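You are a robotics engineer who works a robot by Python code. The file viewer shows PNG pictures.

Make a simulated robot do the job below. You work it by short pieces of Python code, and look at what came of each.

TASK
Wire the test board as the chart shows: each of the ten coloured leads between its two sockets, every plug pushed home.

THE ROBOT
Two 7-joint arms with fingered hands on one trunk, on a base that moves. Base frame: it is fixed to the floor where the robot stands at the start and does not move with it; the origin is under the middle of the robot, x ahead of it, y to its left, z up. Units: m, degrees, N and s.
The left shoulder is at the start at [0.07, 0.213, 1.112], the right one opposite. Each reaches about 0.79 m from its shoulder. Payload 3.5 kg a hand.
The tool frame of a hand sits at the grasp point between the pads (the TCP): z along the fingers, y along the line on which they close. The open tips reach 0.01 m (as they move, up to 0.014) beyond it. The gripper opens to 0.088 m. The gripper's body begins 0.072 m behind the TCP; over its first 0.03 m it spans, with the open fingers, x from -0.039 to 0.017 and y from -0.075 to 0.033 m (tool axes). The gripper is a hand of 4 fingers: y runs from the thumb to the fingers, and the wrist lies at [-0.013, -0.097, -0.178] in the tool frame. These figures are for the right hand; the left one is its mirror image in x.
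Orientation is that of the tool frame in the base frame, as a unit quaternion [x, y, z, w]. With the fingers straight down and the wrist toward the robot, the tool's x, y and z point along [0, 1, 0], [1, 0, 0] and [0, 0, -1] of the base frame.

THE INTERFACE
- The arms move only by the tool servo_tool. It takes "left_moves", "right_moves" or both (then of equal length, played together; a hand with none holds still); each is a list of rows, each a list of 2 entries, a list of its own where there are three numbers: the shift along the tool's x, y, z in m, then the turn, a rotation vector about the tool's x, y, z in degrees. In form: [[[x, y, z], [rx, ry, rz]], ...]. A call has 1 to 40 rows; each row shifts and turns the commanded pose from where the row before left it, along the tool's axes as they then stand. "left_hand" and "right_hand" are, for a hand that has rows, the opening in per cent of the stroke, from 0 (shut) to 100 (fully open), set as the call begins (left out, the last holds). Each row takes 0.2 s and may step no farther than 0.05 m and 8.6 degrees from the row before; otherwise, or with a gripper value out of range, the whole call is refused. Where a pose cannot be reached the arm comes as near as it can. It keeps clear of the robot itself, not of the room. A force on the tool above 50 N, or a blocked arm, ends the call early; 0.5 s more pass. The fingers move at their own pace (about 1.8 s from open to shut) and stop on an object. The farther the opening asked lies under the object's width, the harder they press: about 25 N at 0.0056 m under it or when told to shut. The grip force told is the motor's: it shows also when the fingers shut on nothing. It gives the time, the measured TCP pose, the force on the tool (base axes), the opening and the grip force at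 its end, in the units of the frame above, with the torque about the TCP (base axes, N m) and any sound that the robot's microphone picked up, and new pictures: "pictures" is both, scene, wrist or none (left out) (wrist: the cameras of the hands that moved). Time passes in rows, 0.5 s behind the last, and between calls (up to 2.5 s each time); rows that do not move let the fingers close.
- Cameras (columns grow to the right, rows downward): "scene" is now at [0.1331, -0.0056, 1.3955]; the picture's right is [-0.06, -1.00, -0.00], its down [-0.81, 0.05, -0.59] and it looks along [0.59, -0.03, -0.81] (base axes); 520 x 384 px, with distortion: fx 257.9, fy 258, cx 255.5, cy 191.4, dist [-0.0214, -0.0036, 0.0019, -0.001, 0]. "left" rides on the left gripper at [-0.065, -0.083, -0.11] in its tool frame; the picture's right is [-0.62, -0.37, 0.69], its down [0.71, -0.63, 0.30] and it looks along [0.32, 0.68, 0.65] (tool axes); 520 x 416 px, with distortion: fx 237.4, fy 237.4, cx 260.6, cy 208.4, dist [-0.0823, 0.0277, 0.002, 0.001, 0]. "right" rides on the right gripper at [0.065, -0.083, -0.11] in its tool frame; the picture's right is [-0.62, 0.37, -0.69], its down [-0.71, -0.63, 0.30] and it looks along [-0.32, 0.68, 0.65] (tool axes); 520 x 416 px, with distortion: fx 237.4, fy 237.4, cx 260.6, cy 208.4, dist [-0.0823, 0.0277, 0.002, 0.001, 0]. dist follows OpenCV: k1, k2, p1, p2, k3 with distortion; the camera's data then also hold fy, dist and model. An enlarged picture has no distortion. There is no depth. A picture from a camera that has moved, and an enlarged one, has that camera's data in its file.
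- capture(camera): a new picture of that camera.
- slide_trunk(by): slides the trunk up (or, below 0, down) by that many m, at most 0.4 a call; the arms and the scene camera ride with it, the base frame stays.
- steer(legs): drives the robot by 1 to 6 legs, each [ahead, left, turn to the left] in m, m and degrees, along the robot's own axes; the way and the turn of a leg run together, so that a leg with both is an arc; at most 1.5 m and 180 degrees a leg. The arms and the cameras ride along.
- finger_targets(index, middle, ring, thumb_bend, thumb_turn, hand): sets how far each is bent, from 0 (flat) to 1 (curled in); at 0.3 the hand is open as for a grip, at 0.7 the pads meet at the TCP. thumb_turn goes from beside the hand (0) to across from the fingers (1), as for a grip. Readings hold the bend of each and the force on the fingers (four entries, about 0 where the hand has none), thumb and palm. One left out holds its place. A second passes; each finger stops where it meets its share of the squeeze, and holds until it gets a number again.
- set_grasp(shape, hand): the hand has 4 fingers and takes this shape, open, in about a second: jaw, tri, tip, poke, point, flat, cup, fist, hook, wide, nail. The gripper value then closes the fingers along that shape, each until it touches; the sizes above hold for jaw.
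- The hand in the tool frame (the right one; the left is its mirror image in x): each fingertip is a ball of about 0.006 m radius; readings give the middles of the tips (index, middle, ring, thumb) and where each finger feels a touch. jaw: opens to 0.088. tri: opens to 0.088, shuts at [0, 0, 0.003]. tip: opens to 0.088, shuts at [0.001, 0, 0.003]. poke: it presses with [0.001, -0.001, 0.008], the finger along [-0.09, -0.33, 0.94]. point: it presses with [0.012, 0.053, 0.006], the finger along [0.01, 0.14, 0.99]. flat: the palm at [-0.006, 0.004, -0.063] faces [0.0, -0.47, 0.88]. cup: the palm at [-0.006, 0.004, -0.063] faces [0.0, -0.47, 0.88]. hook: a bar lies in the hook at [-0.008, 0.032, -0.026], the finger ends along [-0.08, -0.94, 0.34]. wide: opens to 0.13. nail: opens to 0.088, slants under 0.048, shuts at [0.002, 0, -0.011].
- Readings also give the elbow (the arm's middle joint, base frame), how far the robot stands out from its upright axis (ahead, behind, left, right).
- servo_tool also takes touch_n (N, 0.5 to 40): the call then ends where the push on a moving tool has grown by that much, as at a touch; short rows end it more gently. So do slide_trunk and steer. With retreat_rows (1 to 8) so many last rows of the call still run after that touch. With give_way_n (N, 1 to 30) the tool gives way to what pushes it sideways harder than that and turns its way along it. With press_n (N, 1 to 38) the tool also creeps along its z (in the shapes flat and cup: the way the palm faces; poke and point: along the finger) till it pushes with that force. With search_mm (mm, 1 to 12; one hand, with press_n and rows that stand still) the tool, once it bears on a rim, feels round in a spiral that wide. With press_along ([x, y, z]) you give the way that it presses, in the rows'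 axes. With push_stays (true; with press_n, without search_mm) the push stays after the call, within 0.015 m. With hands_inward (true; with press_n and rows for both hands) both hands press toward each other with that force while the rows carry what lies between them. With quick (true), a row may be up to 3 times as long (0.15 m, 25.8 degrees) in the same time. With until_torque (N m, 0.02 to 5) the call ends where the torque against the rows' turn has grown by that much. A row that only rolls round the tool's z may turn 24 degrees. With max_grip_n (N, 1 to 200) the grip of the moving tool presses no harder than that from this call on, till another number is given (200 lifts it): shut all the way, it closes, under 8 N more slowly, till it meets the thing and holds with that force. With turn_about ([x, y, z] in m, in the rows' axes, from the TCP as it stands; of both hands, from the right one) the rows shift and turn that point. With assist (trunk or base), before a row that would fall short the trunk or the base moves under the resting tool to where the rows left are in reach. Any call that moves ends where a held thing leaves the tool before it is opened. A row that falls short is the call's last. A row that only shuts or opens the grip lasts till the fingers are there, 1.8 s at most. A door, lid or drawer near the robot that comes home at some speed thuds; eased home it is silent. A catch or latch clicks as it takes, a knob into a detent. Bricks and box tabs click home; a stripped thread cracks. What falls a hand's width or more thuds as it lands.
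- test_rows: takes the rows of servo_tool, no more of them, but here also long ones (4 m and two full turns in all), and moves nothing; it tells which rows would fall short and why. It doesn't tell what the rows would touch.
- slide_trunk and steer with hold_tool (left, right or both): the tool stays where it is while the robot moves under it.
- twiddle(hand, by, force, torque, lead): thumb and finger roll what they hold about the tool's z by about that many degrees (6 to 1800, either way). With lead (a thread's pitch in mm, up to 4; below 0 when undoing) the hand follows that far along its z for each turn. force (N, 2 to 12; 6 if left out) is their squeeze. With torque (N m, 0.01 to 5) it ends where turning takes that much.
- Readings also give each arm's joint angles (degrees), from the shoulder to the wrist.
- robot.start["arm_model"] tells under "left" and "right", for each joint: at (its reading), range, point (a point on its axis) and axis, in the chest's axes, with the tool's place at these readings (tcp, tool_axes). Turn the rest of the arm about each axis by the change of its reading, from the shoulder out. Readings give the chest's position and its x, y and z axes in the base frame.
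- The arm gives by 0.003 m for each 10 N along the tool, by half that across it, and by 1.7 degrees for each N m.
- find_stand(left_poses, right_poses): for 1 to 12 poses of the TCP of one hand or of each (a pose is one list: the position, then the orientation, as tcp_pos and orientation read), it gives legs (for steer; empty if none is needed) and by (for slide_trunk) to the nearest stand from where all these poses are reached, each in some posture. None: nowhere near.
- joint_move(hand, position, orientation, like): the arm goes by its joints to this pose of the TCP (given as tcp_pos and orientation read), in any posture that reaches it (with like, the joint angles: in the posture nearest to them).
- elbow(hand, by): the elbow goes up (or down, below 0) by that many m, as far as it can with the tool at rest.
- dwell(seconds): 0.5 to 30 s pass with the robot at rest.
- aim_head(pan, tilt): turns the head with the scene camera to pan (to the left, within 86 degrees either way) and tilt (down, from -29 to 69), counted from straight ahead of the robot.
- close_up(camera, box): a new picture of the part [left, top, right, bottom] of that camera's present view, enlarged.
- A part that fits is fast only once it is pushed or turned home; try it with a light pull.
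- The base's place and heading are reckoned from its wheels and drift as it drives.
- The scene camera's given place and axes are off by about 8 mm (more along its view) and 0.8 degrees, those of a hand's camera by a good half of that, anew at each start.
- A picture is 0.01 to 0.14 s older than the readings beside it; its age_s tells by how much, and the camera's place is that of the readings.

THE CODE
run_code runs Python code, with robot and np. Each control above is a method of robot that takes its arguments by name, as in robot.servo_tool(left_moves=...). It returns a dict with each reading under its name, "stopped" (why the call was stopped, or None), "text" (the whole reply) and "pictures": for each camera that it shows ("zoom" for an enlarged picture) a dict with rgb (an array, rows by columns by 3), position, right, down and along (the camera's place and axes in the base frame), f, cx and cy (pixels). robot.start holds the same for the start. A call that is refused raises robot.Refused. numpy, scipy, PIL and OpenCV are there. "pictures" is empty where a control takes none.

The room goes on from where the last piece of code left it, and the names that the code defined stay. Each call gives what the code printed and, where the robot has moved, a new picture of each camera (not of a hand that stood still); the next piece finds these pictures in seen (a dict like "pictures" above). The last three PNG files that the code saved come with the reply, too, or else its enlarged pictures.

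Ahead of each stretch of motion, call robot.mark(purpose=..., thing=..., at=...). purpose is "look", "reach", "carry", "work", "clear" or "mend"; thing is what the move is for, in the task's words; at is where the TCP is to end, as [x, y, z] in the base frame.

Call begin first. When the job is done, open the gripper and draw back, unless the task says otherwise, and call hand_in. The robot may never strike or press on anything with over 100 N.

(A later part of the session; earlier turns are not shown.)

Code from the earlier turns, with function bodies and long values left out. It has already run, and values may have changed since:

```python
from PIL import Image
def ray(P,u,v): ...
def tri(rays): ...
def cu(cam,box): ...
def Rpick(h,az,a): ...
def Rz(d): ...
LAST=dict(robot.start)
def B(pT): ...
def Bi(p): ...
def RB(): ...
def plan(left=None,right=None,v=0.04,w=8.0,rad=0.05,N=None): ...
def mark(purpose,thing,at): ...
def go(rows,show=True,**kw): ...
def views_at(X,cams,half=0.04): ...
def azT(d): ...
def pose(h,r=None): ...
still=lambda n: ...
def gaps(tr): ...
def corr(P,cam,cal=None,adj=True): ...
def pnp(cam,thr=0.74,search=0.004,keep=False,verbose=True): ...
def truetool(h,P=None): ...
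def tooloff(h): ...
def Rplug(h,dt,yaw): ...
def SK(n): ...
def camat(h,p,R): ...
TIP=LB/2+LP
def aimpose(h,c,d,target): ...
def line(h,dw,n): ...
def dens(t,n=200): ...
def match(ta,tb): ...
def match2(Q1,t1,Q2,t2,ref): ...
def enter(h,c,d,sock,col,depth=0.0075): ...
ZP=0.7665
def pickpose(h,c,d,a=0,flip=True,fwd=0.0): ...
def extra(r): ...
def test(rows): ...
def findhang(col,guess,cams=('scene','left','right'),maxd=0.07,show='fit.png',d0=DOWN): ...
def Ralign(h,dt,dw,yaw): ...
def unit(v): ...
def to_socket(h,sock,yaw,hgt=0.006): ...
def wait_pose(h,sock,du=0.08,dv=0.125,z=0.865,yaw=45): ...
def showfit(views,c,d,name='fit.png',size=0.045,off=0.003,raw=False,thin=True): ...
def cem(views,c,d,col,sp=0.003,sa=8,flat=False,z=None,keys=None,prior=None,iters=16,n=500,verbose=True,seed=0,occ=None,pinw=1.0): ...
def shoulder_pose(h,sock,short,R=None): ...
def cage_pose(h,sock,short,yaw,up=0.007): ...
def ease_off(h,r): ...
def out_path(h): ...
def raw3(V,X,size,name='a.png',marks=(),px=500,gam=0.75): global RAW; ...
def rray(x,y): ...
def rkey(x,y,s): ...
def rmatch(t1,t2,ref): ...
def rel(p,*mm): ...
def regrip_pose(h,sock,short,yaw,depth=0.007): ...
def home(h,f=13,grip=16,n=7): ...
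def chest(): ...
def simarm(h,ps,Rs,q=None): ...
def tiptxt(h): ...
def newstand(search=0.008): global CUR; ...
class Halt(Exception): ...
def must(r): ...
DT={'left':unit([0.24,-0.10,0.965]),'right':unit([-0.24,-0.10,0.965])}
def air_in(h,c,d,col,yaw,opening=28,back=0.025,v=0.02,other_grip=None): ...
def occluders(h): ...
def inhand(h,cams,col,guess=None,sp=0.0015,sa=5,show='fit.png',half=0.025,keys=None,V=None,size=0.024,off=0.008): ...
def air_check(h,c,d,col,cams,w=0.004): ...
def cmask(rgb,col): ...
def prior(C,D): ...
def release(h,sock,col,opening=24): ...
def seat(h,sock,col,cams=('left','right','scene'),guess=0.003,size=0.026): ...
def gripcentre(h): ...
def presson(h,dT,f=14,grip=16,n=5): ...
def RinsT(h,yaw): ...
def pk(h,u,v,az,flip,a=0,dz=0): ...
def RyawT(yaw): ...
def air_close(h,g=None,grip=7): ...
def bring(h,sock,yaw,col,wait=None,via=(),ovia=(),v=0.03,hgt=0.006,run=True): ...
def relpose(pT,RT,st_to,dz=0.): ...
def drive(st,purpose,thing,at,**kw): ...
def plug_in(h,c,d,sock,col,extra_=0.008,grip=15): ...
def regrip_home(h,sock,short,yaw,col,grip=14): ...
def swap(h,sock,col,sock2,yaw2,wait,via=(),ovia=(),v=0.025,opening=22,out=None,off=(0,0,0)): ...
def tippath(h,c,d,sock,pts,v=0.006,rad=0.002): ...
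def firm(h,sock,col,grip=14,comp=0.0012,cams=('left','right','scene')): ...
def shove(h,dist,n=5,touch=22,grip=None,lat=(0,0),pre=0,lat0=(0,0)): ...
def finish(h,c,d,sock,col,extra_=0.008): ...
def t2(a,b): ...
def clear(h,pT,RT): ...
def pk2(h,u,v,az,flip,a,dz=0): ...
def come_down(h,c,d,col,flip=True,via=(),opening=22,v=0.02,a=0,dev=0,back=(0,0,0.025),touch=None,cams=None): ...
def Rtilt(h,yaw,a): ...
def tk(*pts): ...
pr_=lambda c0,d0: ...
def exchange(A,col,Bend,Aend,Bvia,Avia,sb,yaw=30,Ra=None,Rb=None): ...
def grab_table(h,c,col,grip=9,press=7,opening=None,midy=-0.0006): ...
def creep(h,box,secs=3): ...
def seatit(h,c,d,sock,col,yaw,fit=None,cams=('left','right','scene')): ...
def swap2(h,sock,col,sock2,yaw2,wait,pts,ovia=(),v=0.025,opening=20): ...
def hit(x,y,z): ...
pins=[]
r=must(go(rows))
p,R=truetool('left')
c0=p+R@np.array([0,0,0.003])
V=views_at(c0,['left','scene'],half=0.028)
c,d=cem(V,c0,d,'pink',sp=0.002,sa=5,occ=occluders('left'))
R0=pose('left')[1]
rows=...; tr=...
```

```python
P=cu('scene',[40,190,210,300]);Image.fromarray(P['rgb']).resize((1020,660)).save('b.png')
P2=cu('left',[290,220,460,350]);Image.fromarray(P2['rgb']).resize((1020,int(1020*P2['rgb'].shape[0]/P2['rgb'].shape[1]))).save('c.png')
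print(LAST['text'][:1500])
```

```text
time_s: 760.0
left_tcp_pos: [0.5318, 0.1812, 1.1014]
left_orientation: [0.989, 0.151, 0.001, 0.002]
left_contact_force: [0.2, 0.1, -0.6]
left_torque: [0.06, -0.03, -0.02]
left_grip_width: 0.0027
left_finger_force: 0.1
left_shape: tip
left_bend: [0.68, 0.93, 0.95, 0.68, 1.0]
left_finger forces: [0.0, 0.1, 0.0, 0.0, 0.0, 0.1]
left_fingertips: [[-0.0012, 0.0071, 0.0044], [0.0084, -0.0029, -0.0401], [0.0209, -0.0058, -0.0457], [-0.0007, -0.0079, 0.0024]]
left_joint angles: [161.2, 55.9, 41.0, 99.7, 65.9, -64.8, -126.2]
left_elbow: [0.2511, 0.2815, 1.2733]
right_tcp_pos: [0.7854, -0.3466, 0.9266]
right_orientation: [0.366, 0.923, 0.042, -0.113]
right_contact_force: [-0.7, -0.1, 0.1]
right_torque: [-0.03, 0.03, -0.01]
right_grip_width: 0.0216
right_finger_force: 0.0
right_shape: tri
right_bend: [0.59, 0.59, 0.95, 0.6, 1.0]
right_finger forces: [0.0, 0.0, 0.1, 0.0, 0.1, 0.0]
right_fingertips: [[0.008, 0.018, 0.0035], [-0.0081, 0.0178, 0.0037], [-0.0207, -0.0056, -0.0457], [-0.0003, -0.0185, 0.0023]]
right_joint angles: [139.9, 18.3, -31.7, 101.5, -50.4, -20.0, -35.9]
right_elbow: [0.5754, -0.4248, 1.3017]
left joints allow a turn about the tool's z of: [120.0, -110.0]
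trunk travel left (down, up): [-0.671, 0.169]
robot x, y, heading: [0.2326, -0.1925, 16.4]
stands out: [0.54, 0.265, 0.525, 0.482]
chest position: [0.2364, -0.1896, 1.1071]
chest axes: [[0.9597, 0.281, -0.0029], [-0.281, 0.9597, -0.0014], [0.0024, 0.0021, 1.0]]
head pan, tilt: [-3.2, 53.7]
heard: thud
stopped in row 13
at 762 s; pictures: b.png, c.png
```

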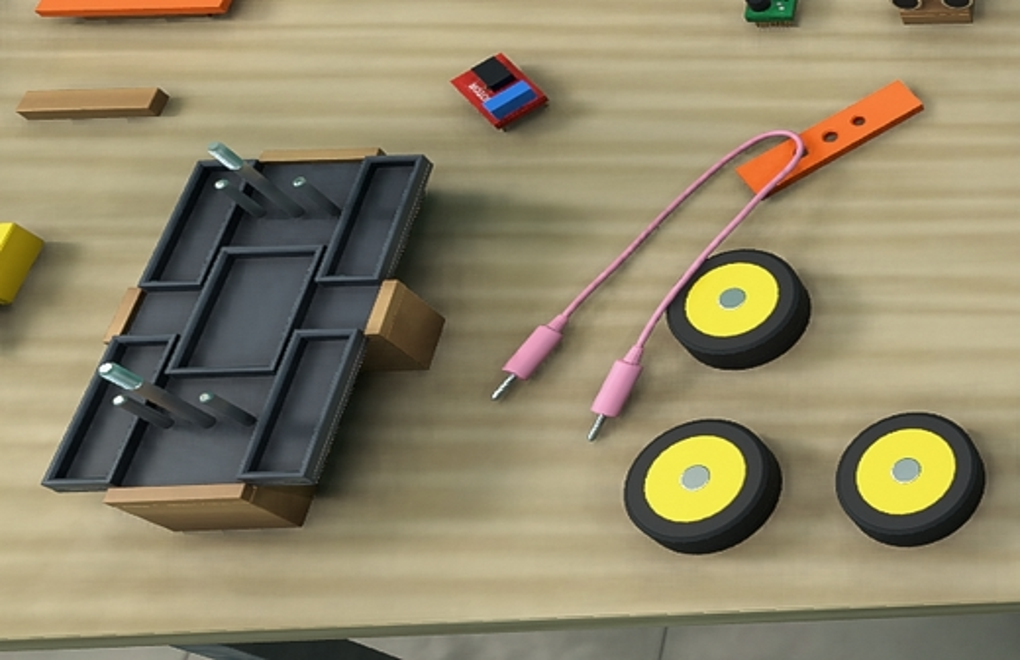

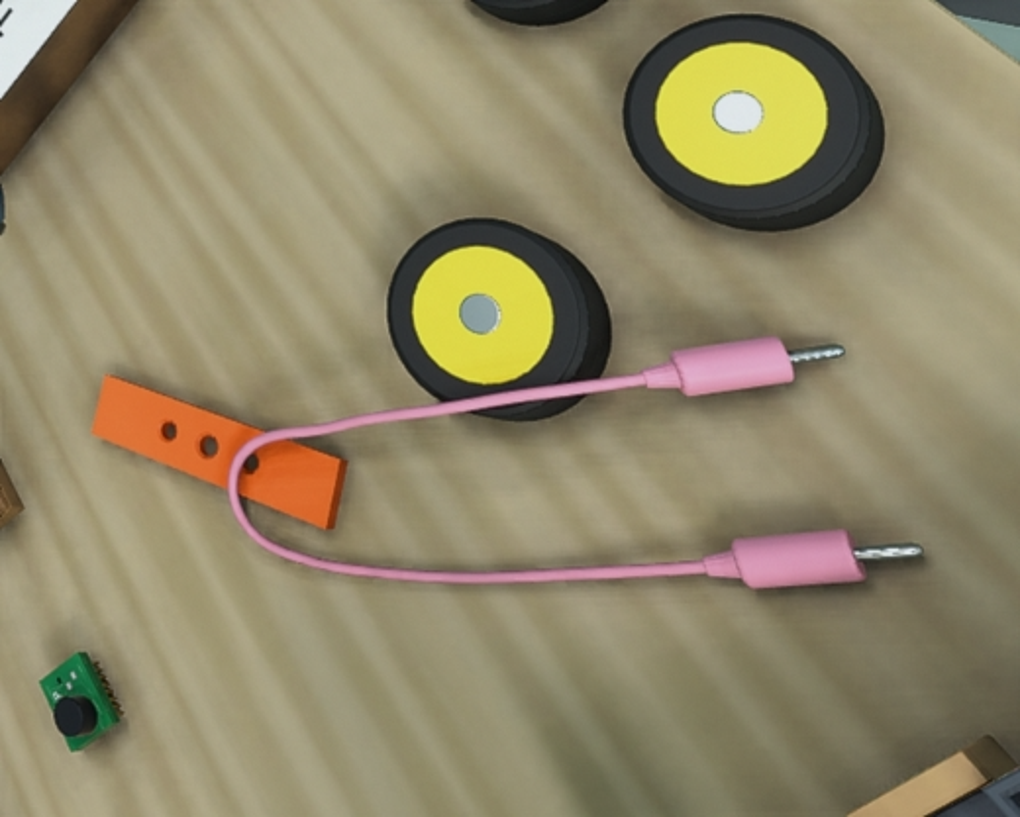

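```python
try: pnp('left',verbose=True)
except Exception as e: print('pnp',e)
PK=[];ims=[]
for g0,az in (([0.578,0.057,ZP],155),([0.553,0.018,ZP+0.002],165)):
    c0=B(g0);d0=RB()@np.array([np.cos(np.radians(az)),np.sin(np.radians(az)),0.])
    V=views_at(c0,['scene','left'],half=0.04)
    c,d=cem(V,c0,d0,'pink',sp=0.005,sa=10);c,d=cem(V,c,d,'pink',sp=0.001,sa=3);PK.append((c,d,V))
    showfit(V,c,d,'a.png',size=0.032);ims.append(np.array(Image.open('a.png')))
Image.fromarray(np.vstack(ims)).save('a.png')
P=cu('scene',[40,190,210,300]);Q=corr(P,'scene');sx=P['rgb'].shape[1]/1020;sy=P['rgb'].shape[0]/660
P2=cu('left',[290,220,460,350]);Q2=corr(P2,'left');s2=P2['rgb'].shape[1]/1020;s2y=P2['rgb'].shape[0]/817
for (a,b) in (((732,298),(480,313)),((696,477),(738,112))):
    X,e=tri([ray(Q,a[0]*sx,a[1]*sy),ray(Q2,b[0]*s2,b[1]*s2y)]);print('wheel',np.round(Bi(X),4),np.round(e,4))
print(P2['rgb'].shape,np.round(Bi(hit(797,298,0.783)),4),np.round(Bi(hit(765,477,0.783)),4))
```

```text
left pnp 1 adj mm [-0.6  0.1 -0. ] deg [-0.02 -0.14 -0.01] rms px 0.07
cem [19.4, 33.3] T [0.5794 0.0594 0.7669] dirT [-0.904  0.427  0.005]
cem [19.3, 33.2] T [0.5794 0.0594 0.7669] dirT [-0.904  0.427  0.006]
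cem [18.2, 32.1] T [0.5575 0.0172 0.771 ] dirT [-0.859  0.373 -0.352]
cem [18.2, 32.1] T [0.5575 0.0172 0.771 ] dirT [-0.862  0.373 -0.344]
wheel [ 0.5984 -0.0288  0.7825] [0.0007 0.0007]
wheel [ 0.5086 -0.0288  0.7823] [0.0008 0.0008]
(417, 520, 3) [ 0.5978 -0.0576  0.783 ] [ 0.5079 -0.0572  0.783 ]
at 762 s; pictures: a.png
```

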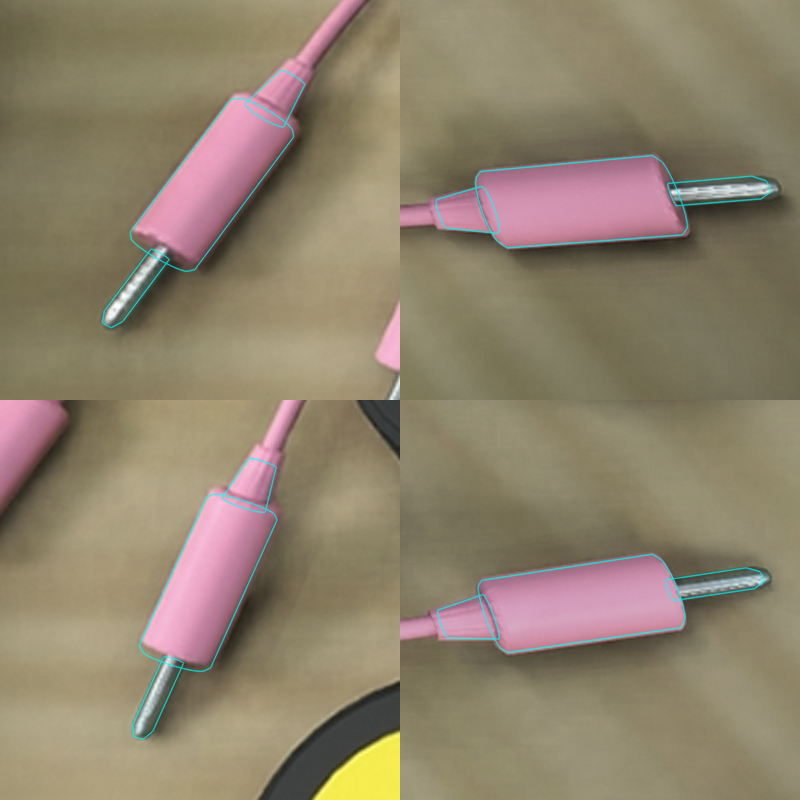

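```python
c1,d1,_=PK[1]
dh=d1.copy();dh[2]=0;dh=unit(dh)
Rg=RB()@Rpick('left',azT(dh)+180,16);print('d in tool',np.round(Rg.T@d1,3))
pg=c1-Rg@np.array([0,0,0.0012])
camc=pg+Rg@(np.array([-0.065,-0.083,-0.11])-0.01*np.array([0.32,0.68,0.65]));print('cam',np.round(Bi(camc),3),[round(float(np.linalg.norm(Bi(camc)-[q[0],q[1],min(q[2],Bi(camc)[2])])),3) for q in pins])
tg=pg+[0,0,0.018]-tooloff('left')*0.7
rows,tr=plan(left=[(tg+[0,0,0.07],Rg),(tg,Rg)],v=0.03,rad=0.03);print(len(rows['left_moves']));assert test(rows)
assert abs((Rg.T@d1)[2])<0.12
mark('mend','pink lead',pg)
r=must(go(rows,left_hand=22));print(tiptxt('left'))
try: pnp('left')
except Exception as e: print('pnp',e)
V=views_at(c1,['left','scene'],half=0.03)
c1,d1=cem(V,c1,d1,'pink',sp=0.0015,sa=3,occ=occluders('left'));showfit(V,c1,d1,size=0.03)
for nm,(p,R) in(('true',truetool('left')),('pose',pose('left'))): print(nm,'in tool',np.round(R.T@(c1-p)*1000,1),np.round(R.T@d1,2))
```

```text
d in tool [-0.997 -0.     0.072]
cam [0.503 0.139 0.865] [0.041, 0.038, 0.059, 0.143, 0.141]
14
TEST: every row is in reach
left T [0.5582 0.0173 0.7913] F [-0.4, -0.2, 0.8] w 0.0169 gf 0.1 q [123.2, 66.2, 27.0, 111.1, 30.2, -32.5, -163.1] elb [0.37 0.23 1.16]
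right T [ 0.665  -0.5561  0.9256] F [0.9, -0.1, -0.2] w 0.0216 gf 0.1 q [140.2, 18.3, -31.8, 101.6, -50.4, -20.2, -35.8] elb [ 0.44 -0.57  1.3 ]
[[-0.1, 15.5, 2.8], [-0.3, -16.0, 2.5]]
left pnp: no sockets
cem [25.5, 9.3] T [0.5574 0.0149 0.7684] dirT [-0.854  0.419 -0.31 ]
true in tool [-3.4  2.8 21.1] [-1.   -0.04  0.04]
pose in tool [-6.   2.5 22.1] [-1.   -0.04  0.04]
at 765 s; pictures: scene, left, fit.png
```

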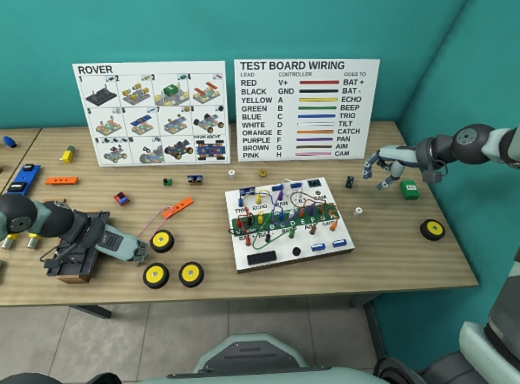

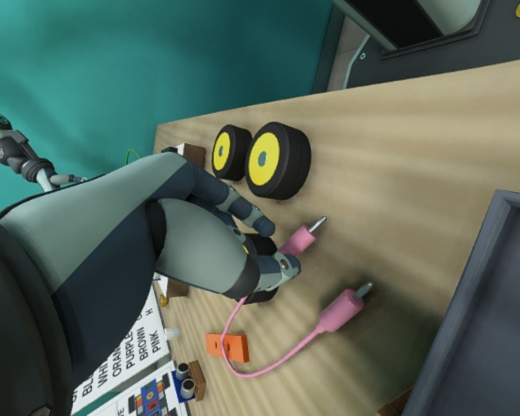

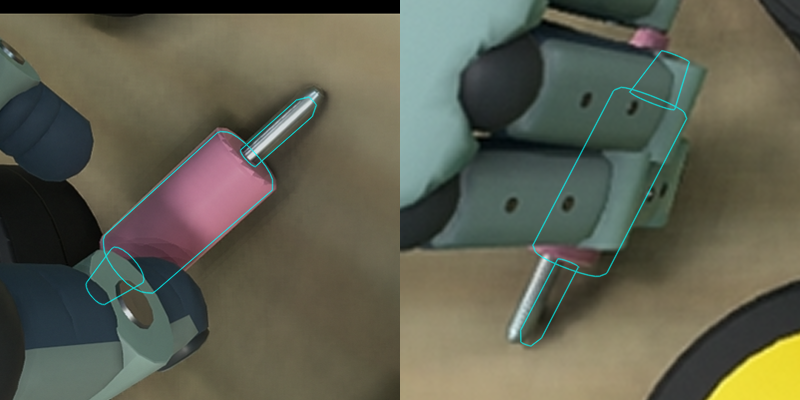

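```python
c0,d0,_=PK[1]
prior=lambda C,D:((C[:,2]-c0[2])/0.0003)**2+(np.linalg.norm(D-d0,axis=1)/0.03)**2
c1,d1=cem(V[:1],c0,d0,'pink',sp=0.0015,sa=2,occ=occluders('left'),prior=prior);showfit(V,c1,d1,size=0.03)
print('shift',np.round(RB().T@(c1-c0)*1000,1),'tooloff',np.round(tooloff('left')*1000,1))
for nm,(p,R) in(('true',truetool('left')),('pose',pose('left'))): print(nm,'in tool',np.round(R.T@(c1-p)*1000,1),np.round(R.T@d1,2),np.round(Bi(p),4))
```

```text
cem [28.1] T [0.5565 0.0176 0.771 ] dirT [-0.857  0.38  -0.348]
shift [-1.   0.4  0. ] tooloff [-2.2  0.4 -1.7]
true in tool [-4.5  0.6 18. ] [-1.   -0.01  0.08] [0.5562 0.0183 0.7896]
pose in tool [-7.2  0.4 19. ] [-1.   -0.01  0.08] [0.5582 0.0173 0.7913]
at 765 s; pictures: fit.png
```

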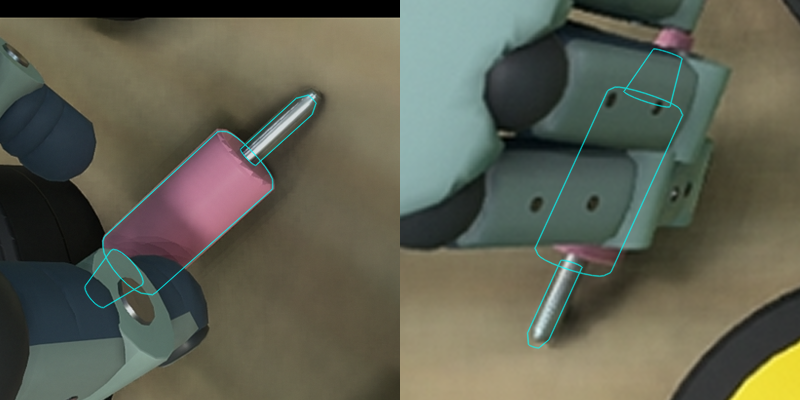

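```python
pt,Rt=truetool('left');p,R=pose('left')
dw=c1-(pt+Rt@np.array([-0.0008,-0.0003,0.0010]));dw[2]+=0.5*tooloff('left')[2];print(np.round(RB().T@dw*1000,1))
rows,tr=plan(left=[(p+[dw[0],dw[1],dw[2]*0.35],R),(p+dw,R)],v=0.005,rad=0.003)
r=must(go(rows,show=False,touch_n=4));print(r['left_contact_force'],r['left_finger forces'],tiptxt('left'))
V=views_at(c1,['left','scene'],half=0.03)
c2,d2=cem(V[:1],c1,d1,'pink',sp=0.001,sa=2,occ=occluders('left'),prior=prior);showfit(V,c2,d2,size=0.03)
for nm,(p,R) in(('true',truetool('left')),('pose',pose('left'))): print(nm,'in tool',np.round(R.T@(c2-p)*1000,1),np.round(R.T@d2,2),np.round(Bi(p),4))
```

```text
[  0.6  -1.2 -18.2]
[0.0, -0.5, 0.3] [0.1, 0.0, 0.0, 0.0, 0.1, 0.0] [[-0.1, 15.5, 2.8], [-0.3, -16.0, 2.5]]
cem [28.9] T [0.5573 0.0186 0.771 ] dirT [-0.859  0.377 -0.346]
true in tool [-1.  -0.8  0.7] [-1.   -0.    0.08] [0.5577 0.0176 0.772 ]
pose in tool [-2.9 -1.5  1.7] [-1.   -0.    0.08] [0.5588 0.0163 0.7735]
at 767 s; pictures: scene, left, fit.png
```

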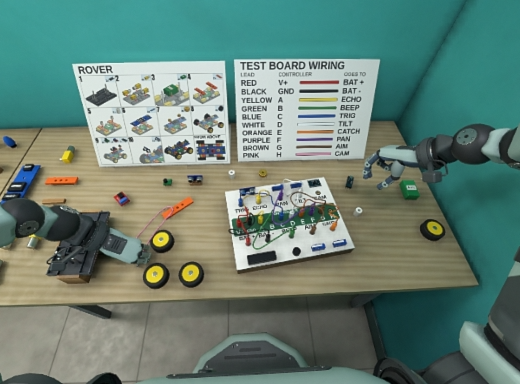

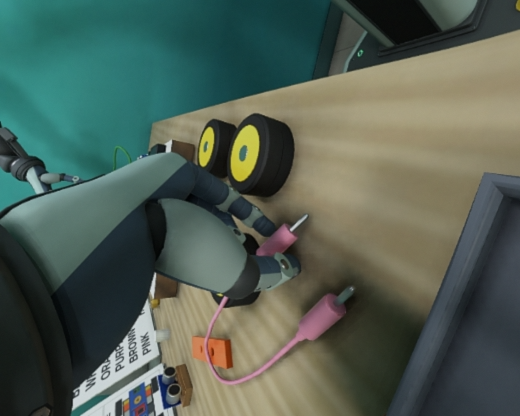

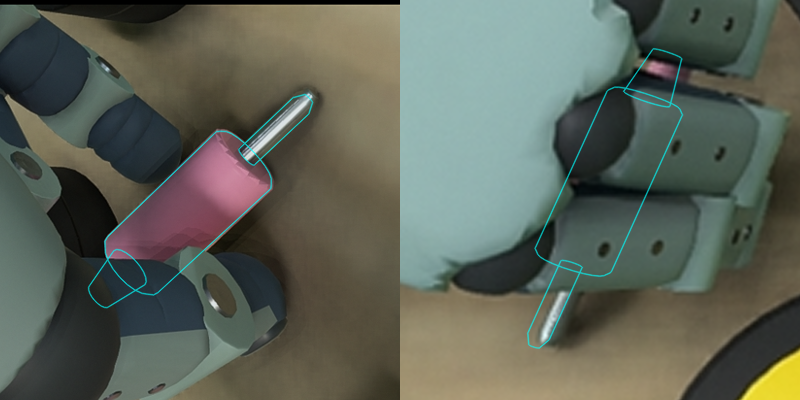

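```python
p,R=pose('left')
top=B([0.555,0.04,1.15])
rows,tr=plan(left=[(p+[0,0,0.035],R),(B([0.555,0.03,0.93]),RyawT(-100)),(top,RyawT(-90))],v=0.028,rad=0.04)
rows['left_moves']=still(1)+rows['left_moves'];assert test(rows)
r=go({'left_moves':still(1)},show=False,max_grip_n=8,left_hand=0)
print('shut',r['left_contact_force'],r['left_finger forces'],tiptxt('left'),r['left_touch'])
ft=np.array(r['left_fingertips']);sep=np.linalg.norm(ft[0]-ft[3]);assert 0.017<sep<0.024,sep
mark('carry','pink lead',top)
r=must(go(rows));print(tiptxt('left'),r['left_finger forces'],r['left_touch'])
p,R=truetool('left');c0=p+R@np.array([0,0,0.002]);V=views_at(c0,['left'],half=0.028)
c,d=cem(V,c0,R@np.array([-1,0,0.]),'pink',sp=0.002,sa=8,occ=occluders('left'));showfit(V,c,d,size=0.03);print(np.round(R.T@(c-p)*1000,1),R.T@d)
```

```text
TEST: every row is in reach
shut [0.5, -0.4, 0.1] [7.0, 0.0, 0.0, 0.0, 7.0, 0.0] [[-1.5, 10.6, 2.8], [0.5, -9.2, 2.1]] [[-0.001, 0.007, 0.0031], None, None, [-0.0007, -0.0055, 0.0028]]
left T [0.5527 0.0408 1.1504] F [0.8, 0.3, -0.7] w 0.0077 gf 7.7 q [168.9, 47.6, 32.0, 91.7, 72.8, -76.3, -138.2] elb [0.31 0.17 1.31]
right T [ 0.6649 -0.5564  0.9255] F [0.0, 0.5, 0.5] w 0.0216 gf 0.0 q [139.8, 18.4, -31.7, 101.5, -50.3, -19.9, -35.9] elb [ 0.44 -0.57  1.3 ]
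[[-1.5, 10.6, 2.8], [0.5, -9.2, 2.1]] [7.2, 0.0, 0.1, 0.0, 7.1, 0.0] [[-0.0011, 0.0067, 0.0029], None, None, [0.0, -0.0048, 0.0033]]
cem [24.7] T [0.5504 0.0448 1.1535] dirT [-0.999 -0.026 -0.033]
[-2.9 -3.3 -4.3] [-0.999   0.0257  0.0352]
at 773 s; pictures: scene, left, fit.png
```

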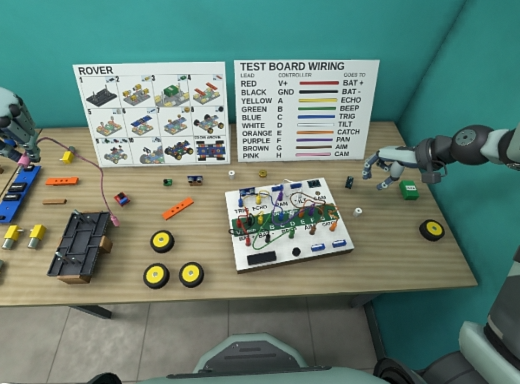

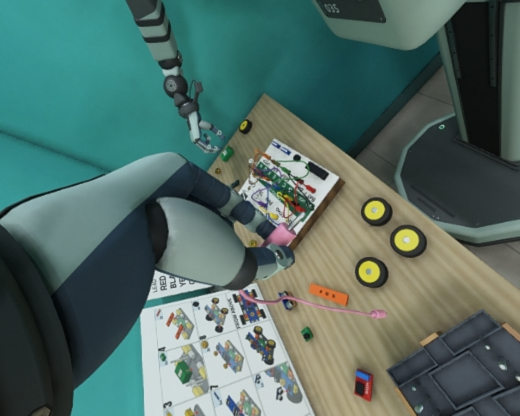

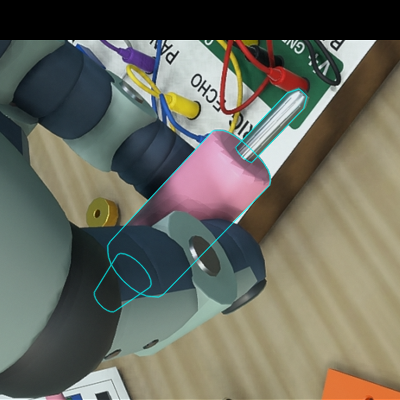

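```python
A_=B([0.601,-0.44,1.205])
rows,tr=plan(left=[(B([0.59,-0.08,1.21]),RyawT(-80)),(B([0.61,-0.28,1.21]),RyawT(-78)),(A_,RyawT(-82))],v=0.035,rad=0.08)
print(len(rows['left_moves']),gaps(tr).min());assert test(rows) and gaps(tr).min()>0.02
mark('carry','pink lead',A_)
r=must(go(rows,max_grip_n=6));print(tiptxt('left'),r['left_finger forces'],r['left_touch'])
```

```text
18 0.16171769937376945
TEST: every row is in reach
left T [ 0.6016 -0.4413  1.2047] F [-0.4, 0.2, -0.9] w 0.0076 gf 5.8 q [141.8, -11.7, 76.3, 52.3, 45.1, -57.6, -68.8] elb [ 0.43 -0.13  1.32]
right T [ 0.6625 -0.5573  0.9252] F [0.3, 0.9, -0.6] w 0.0216 gf 0.1 q [140.0, 18.2, -31.7, 101.7, -50.3, -19.9, -35.9] elb [ 0.44 -0.57  1.3 ]
[[-1.5, 10.6, 2.8], [0.5, -9.2, 2.1]] [6.1, 0.0, 0.1, 0.0, 6.1, 0.0] [[-0.0008, 0.0055, 0.0032], None, None, [-0.0005, -0.0043, 0.0033]]
at 779 s; pictures: scene, left
```

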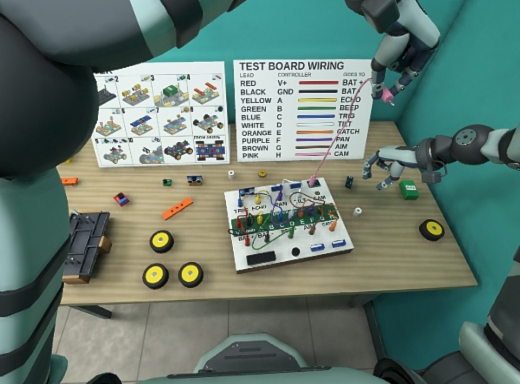

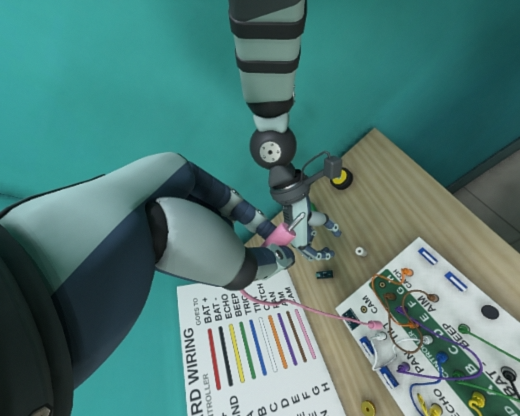

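```python
c,d,V=findhang('pink',B([0.665,-0.42,0.915]),maxd=0.05)
```

```text
blob [ 0.6682 -0.4227  0.9227] miss [0.6 0.3 0.5]
cem [26.6, 28.1, 32.1] T [ 0.6684 -0.423   0.9214] dirT [-0.06   0.033 -0.998]
at 781 s; pictures: fit.png
```

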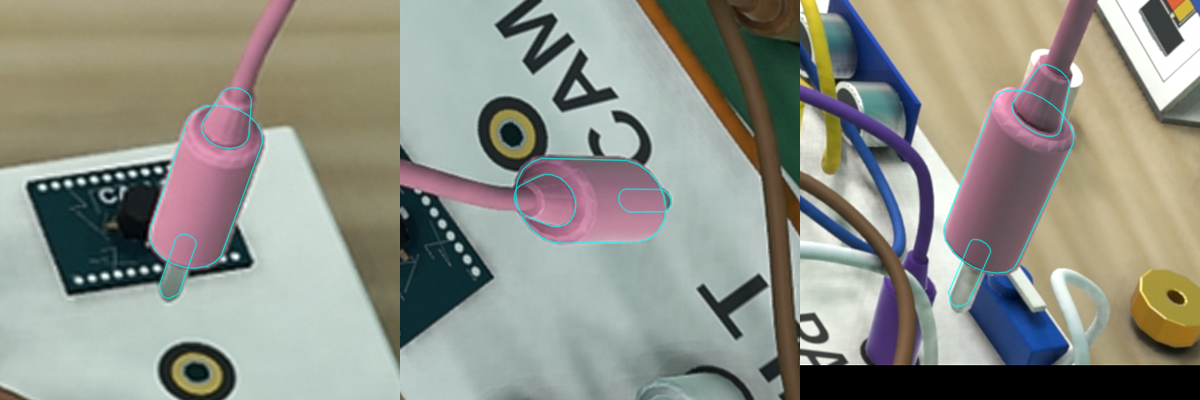

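```python
Rg=air_in('right',c,d,'pink',30)
c,d,g=air_check('right',c,d,'pink',['left','right'])
```

```text
rows 10 gap 0.094
TEST: every row is in reach
cem [27.8, 17.3] T [ 0.6683 -0.4247  0.9217] dirT [-0.076  0.031 -0.997]
moved mm [ 0.4 -1.6  0.3] grip point in tool mm [-2.3 -2.2  2.3] d [-0.2969 -0.114   0.9481] tips [[8.0, 18.0, 3.5], [-8.1, 17.8, 3.7], [-0.3, -18.5, 2.3]]
at 784 s; pictures: scene, right, fit.png
```

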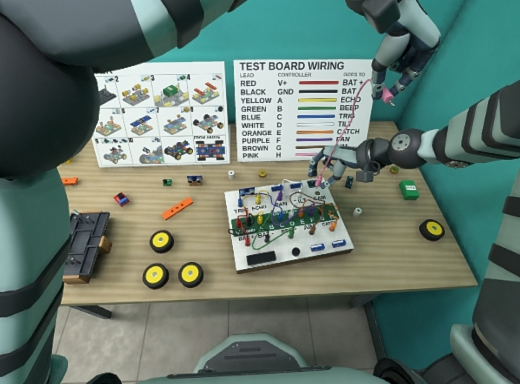

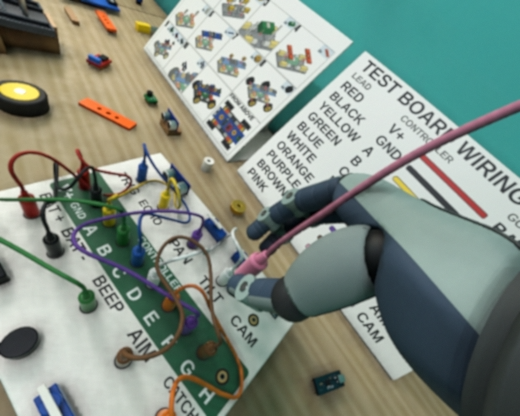

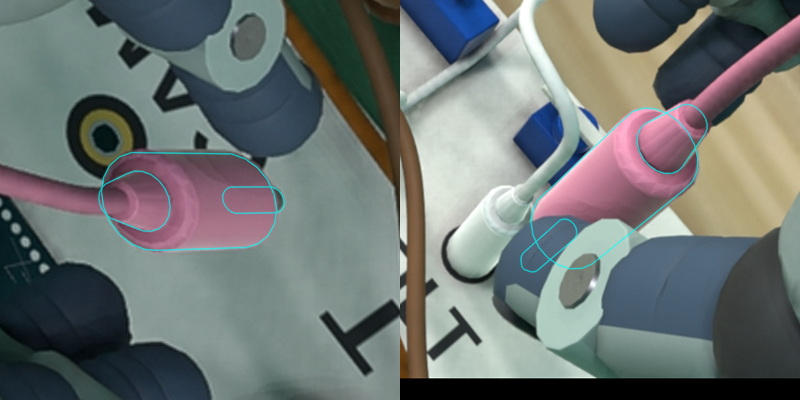

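```python
air_close('right',g,grip=6)
print(gripcentre('right'),tiptxt('left'))
```

```text
shut w 0.0038 6.3 [2.8, 3.7, 0.1, 0.0, 6.1, 0.0] [[8.7, 8.1, 3.7], [-6.6, 7.7, 4.0], [0.2, -9.0, 2.0]]
(array([0.0012, 0.0012, 0.0032]), np.float64(0.0101741180716603)) [[-1.5, 10.6, 2.8], [-0.5, -10.3, 2.6]]
at 786 s; pictures: scene, right
```

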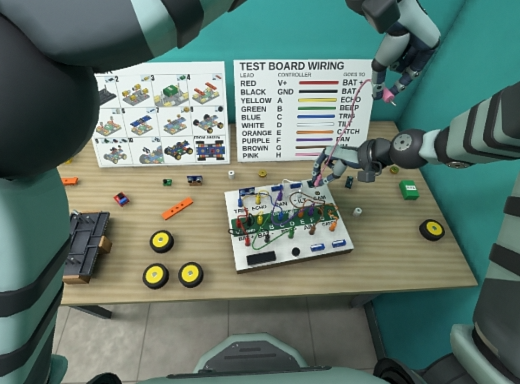

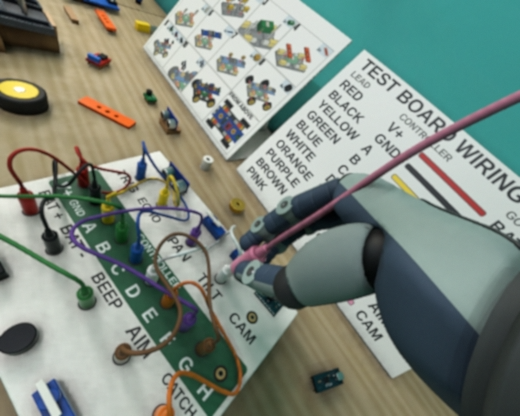

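```python
exchange('left','pink',[0.66,-0.485,1.132],[0.605,-0.37,1.005],[0.68,-0.49,0.995],[0.60,-0.335,1.105],[0.665,-0.36,0.95],Ra=RyawT(-82),Rb=Rplug('right',DT['right'],30))
```

```text
gap 0.08 dist [0.28 0.26 0.24 0.21 0.2  0.18 0.17 0.15 0.15 0.16 0.18 0.18]
TEST: every row is in reach
right [[8.7, 8.1, 3.7], [-6.6, 7.7, 4.0], [1.0, -9.0, 2.2]] 5.9
TEST: every row is in reach
left T [ 0.6643 -0.3604  0.9514] F [-0.6, -0.2, 0.2] w 0.0792 gf 0.0 q [111.0, 10.3, 77.8, 96.5, 48.9, 6.4, -25.7] elb [ 0.52 -0.01  1.21]
right T [ 0.6598 -0.4832  1.1316] F [0.2, 0.9, -1.5] w 0.0035 gf 5.9 q [167.2, 11.9, -25.3, 101.0, -51.0, -35.7, -10.9] elb [ 0.34 -0.53  1.39]
right [[6.8, 8.4, 3.1], [-8.7, 8.5, 3.9], [0.1, -8.8, 2.9]]
at 795 s; pictures: scene, right, left
```

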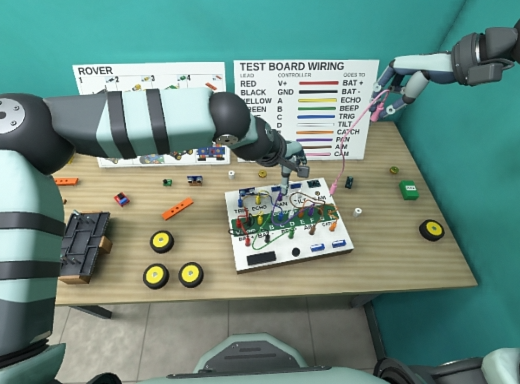

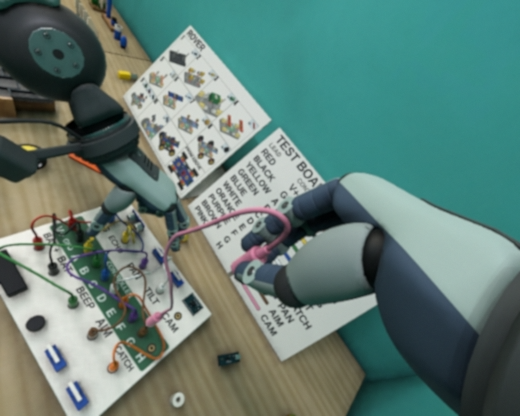

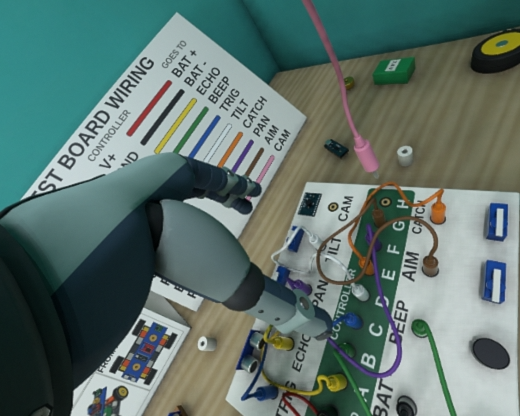

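```python
c,d,V=findhang('pink',B([0.655,-0.455,0.905]),maxd=0.05)
X=B([0.655,-0.47,0.815]);V2=views_at(X,['scene','left','right'],half=0.07)
raw3(V2,X,0.06,'a.png',px=640,gam=0.9,marks=[SK(k) for k in('H','CAM')])
```

```text
blob [ 0.6512 -0.4574  0.9147] miss [0.5 0.4 0.3]
cem [28.4, 32.9, 25.7] T [ 0.6512 -0.4574  0.9134] dirT [-0.191  0.08  -0.978]
at 795 s; pictures: fit.png, a.png
```

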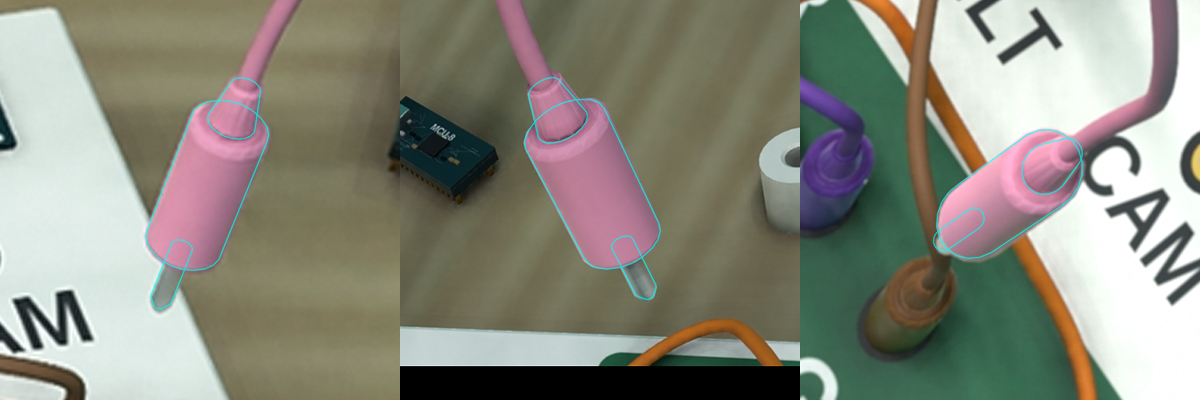

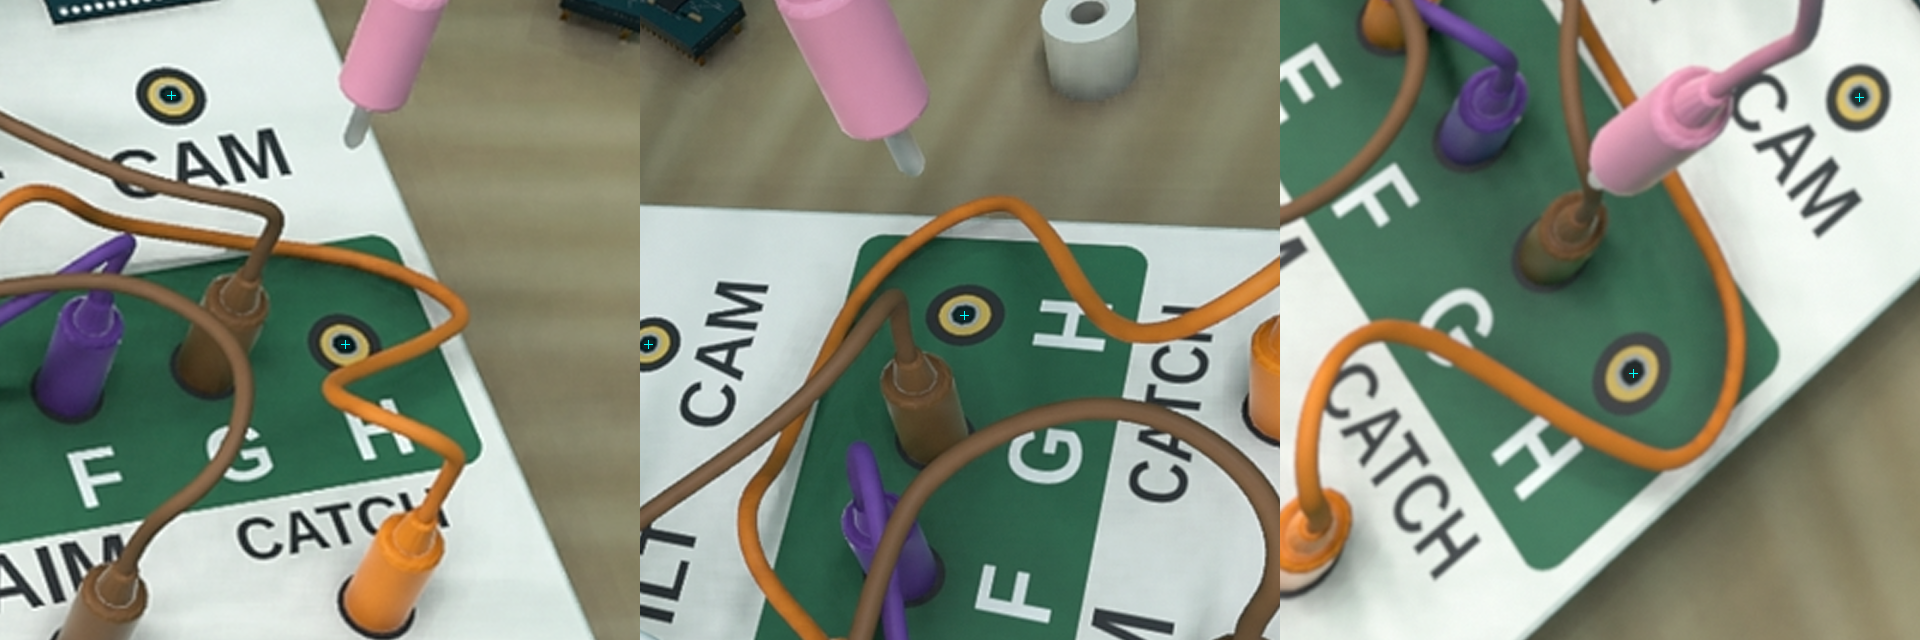

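```python
tR=[(1660,160),(1690,210),(1725,280),(1737,340),(1720,420),(1670,462),(1600,440),(1500,378),(1400,328),(1340,350),(1310,420)]
tL=[(800,400),(870,280),(930,228),(1000,203),(1040,228),(1080,290),(1130,333),(1200,320),(1275,270)]
tS=[(200,232),(300,248),(380,265),(440,292),(462,318),(420,347),(360,368),(330,390),(380,415),(440,445),(455,460)]
rmatch(tR,tL,SK('H'));rmatch(tR,tS,SK('H'));rmatch(tL,tS,SK('H'))
Rg=air_in('left',c,d,'pink',-30)
c,d,g=air_check('left',c,d,'pink',['left','right','scene'])
```

```text
[17. 32. 12.] 0.9 | [18. -2.  4.] 0.0 | [ 10. -14.   8.] 0.2 | [ -2. -18.  15.] 0.1 | [-14.  -8.  24.] 0.1 | [-27.  11.  39.] 0.0 | [-39.  24.  53.] 0.2 | [-48.  25.  62.] 0.1 | [-55.  17.  67.] 0.1 | 
[15. 30. 19.] 0.0 | [20.  5.  3.] 0.1 | [15. -9.  4.] 0.0 | [-35.  10.  77.] 0.0 | [-55.  18. 102.] 0.1 | [-16.  -4.  27.] 0.0 | [-31.  15.  46.] 0.0 | [-34.  21.  43.] 0.0 | [-51.  21.  64.] 0.0 | [-57.  15.  68.] 2.9 | [-58.  14.  68.] 4.6 | 
[15. 29. 19.] 0.4 | [-39.  40.  98.] 0.1 | [14. -8.  6.] 0.0 | [-6. -9. 29.] 0.1 | [ 13. -29. -13.] 0.0 | [-17.  -4.  27.] 0.2 | [-30.  15.  43.] 0.0 | [-39.  24.  52.] 0.4 | [-51.  21.  63.] 0.0 | [-13. -20. -18.] 0.2 | [ -9. -28. -31.] 0.1 | 
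rows 9 gap 0.072
TEST: every row is in reach
cem [21.7, 26.6, 5.2] T [ 0.6514 -0.4573  0.9136] dirT [-0.201  0.072 -0.977]
moved mm [0.2 0.1 0.2] grip point in tool mm [-0.8 -0.2  1.3] d [ 0.2789 -0.1052  0.9545] tips [[-7.0, 18.1, 3.1], [7.8, 17.9, 3.3], [0.2, -18.9, 3.0]]
at 797 s; pictures: scene, left, fit.png
```

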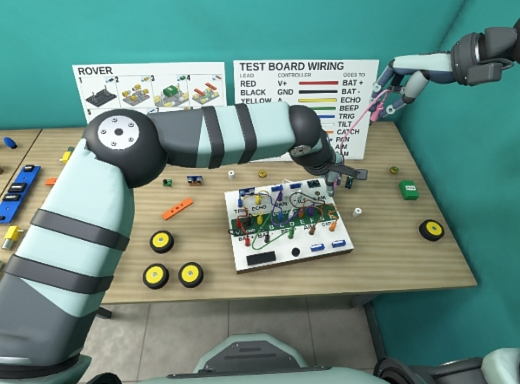

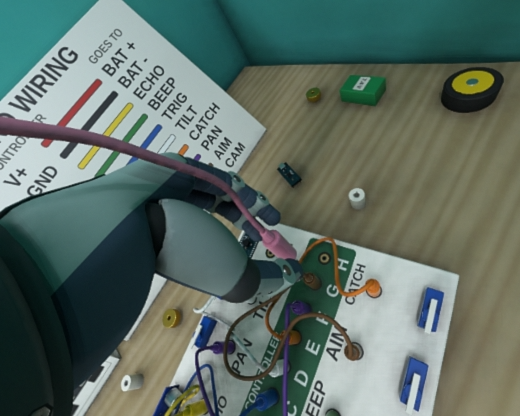

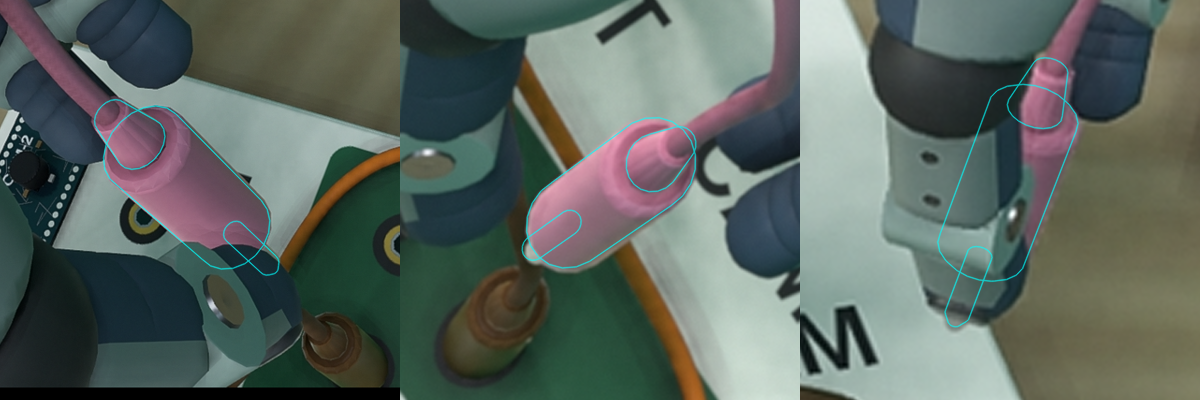

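```python
air_close('left',g,grip=6)
print(gripcentre('left'))
c,d,V=inhand('left',['left','right','scene'],'pink')
c2,d2,V2=inhand('right',['right','scene'],'pink',show='a.png')
```

```text
shut w 0.0031 4.6 [3.3, 1.7, 0.0, 0.0, 4.4, 0.0] [[-8.2, 9.2, 4.4], [7.9, 6.9, 4.3], [0.0, -9.3, 3.5]]
(array([-0.0011,  0.0013,  0.0041]), np.float64(0.010587162511421886))
cem [21.6, 15.5, 14.5] T [ 0.6521 -0.4591  0.913 ] dirT [-0.266 -0.014 -0.964]
left in hand c [-0.0005  0.0009  0.0081] d [ 0.1739 -0.1257  0.9767] tip [ 0.0039 -0.0023  0.0328] depth from rear mm 7.7
cem [14.2, 22.1] T [ 0.6612 -0.4818  1.1225] dirT [-0.085  0.099 -0.991]
right in hand c [-0.0016  0.0009  0.0088] d [-0.175  -0.1264  0.9764] tip [-0.006  -0.0023  0.0335] depth from rear mm 7.0
at 799 s; pictures: scene, left, fit.png, a.png
```

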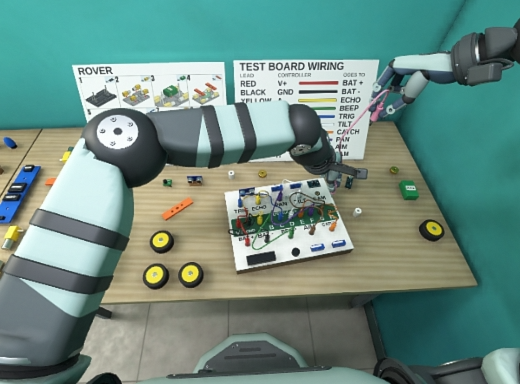

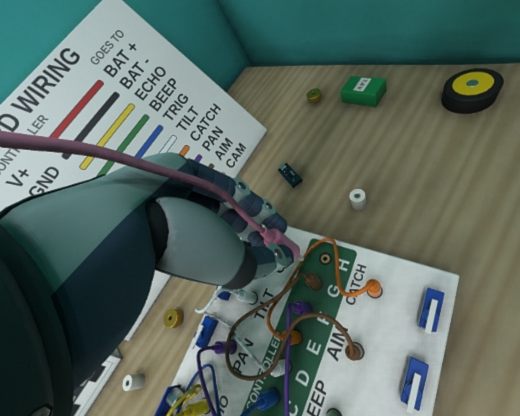

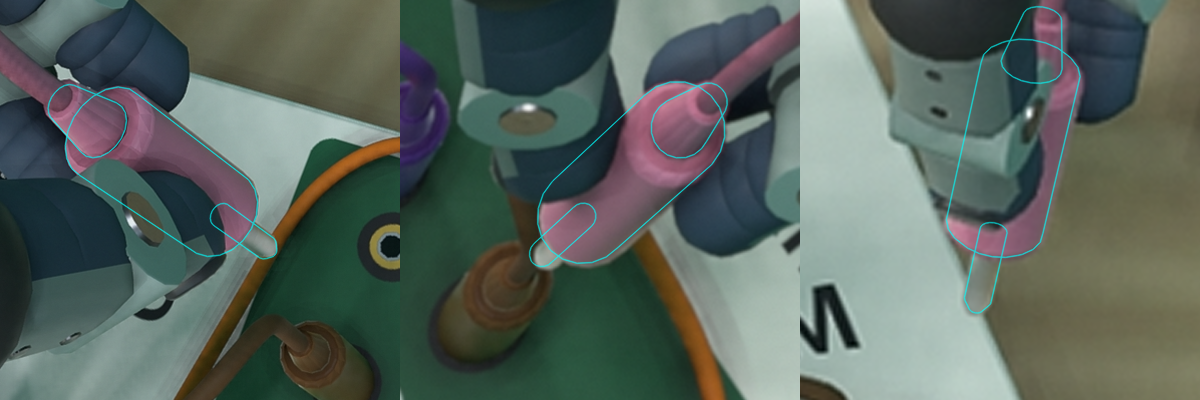

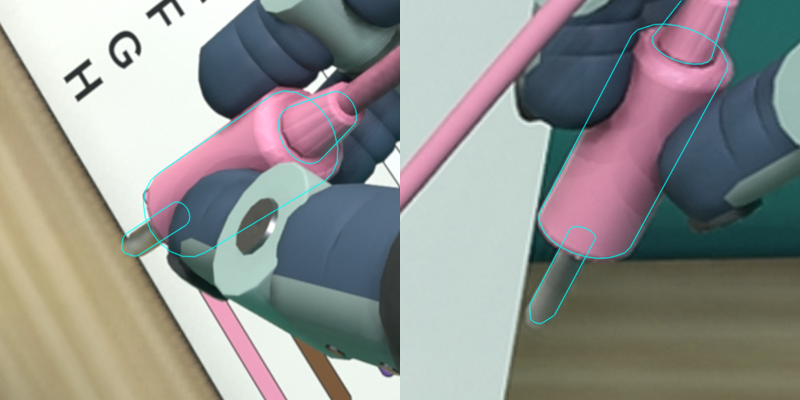

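```python
W=wait_pose('right','CAM',du=-0.025,dv=0.13,z=0.90)
rows,tr=bring('left','CAM',-30,'pink',wait=W,via=[[0.70,-0.455,0.91]],ovia=[[0.675,-0.55,1.02]],run=False)
print(np.round([Bi(p) for p in tr['right'][0]],3)[::3]);print({k:min(clear('right',Bi(a_),RB().T@b_)[k] for a_,b_ in zip(*tr['right'])) for k in('chart','wall')},{k:min(clear('left',Bi(a_),RB().T@b_)[k] for a_,b_ in zip(*tr['left'])) for k in('chart','wall')})
D=[float(np.linalg.norm(a-b)) for a,b in zip(tr['left'][0],tr['right'][0])];assert max(D)<D[0]+0.003
mark('carry','pink lead',tr['left'][0][-1])
must(go(rows));print(tiptxt('left'),tiptxt('right'))
c,d,V=inhand('left',['left','right','scene'],'pink')
raw3(V,c+d*(TIP-0.006),0.02,'a.png',marks=[c+d*TIP,SK('CAM')])
print('tip-sock',np.round(RB().T@(c+d*TIP-SK('CAM'))*1000,1))
```

```text
12 gap 0.071 dist [0.21, 0.2, 0.18, 0.17, 0.16, 0.16, 0.15, 0.15, 0.15, 0.15, 0.15, 0.15]
TEST: every row is in reach
[[ 0.66  -0.486  1.128]
 [ 0.668 -0.52   1.071]
 [ 0.679 -0.558  0.995]
 [ 0.692 -0.582  0.918]]
{'chart': 0.196, 'wall': 0.101} {'chart': 0.146, 'wall': 0.366}
left T [ 0.7191 -0.4543  0.8361] F [0.0, -0.3, -0.5] w 0.0022 gf 5.4 q [97.8, -12.2, 63.4, 67.9, 32.7, 13.7, -33.2] elb [ 0.53 -0.12  1.13]
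right T [ 0.6963 -0.5883  0.9009] F [-0.1, 0.5, 0.7] w 0.0038 gf 4.3 q [129.7, 30.6, -24.7, 83.0, -56.3, -28.8, -46.4] elb [ 0.46 -0.62  1.24]
[[-8.2, 9.2, 4.4], [7.6, 5.6, 3.1], [0.0, -9.3, 3.5]] [[7.8, 6.5, 2.9], [-8.7, 8.5, 3.9], [-0.6, -8.3, 2.1]]
right pnp: no sockets
cem [14.1, 14.9, 4.2] T [ 0.7202 -0.4558  0.8261] dirT [-0.033 -0.005 -0.999]
left in hand c [0.     0.0012 0.0103] d [ 0.1586 -0.1493  0.976 ] tip [ 0.004  -0.0026  0.035 ] depth from rear mm 5.4
tip-sock [-0.1  1.7  4.3]
at 802 s; pictures: scene, right, left, fit.png, a.png
```

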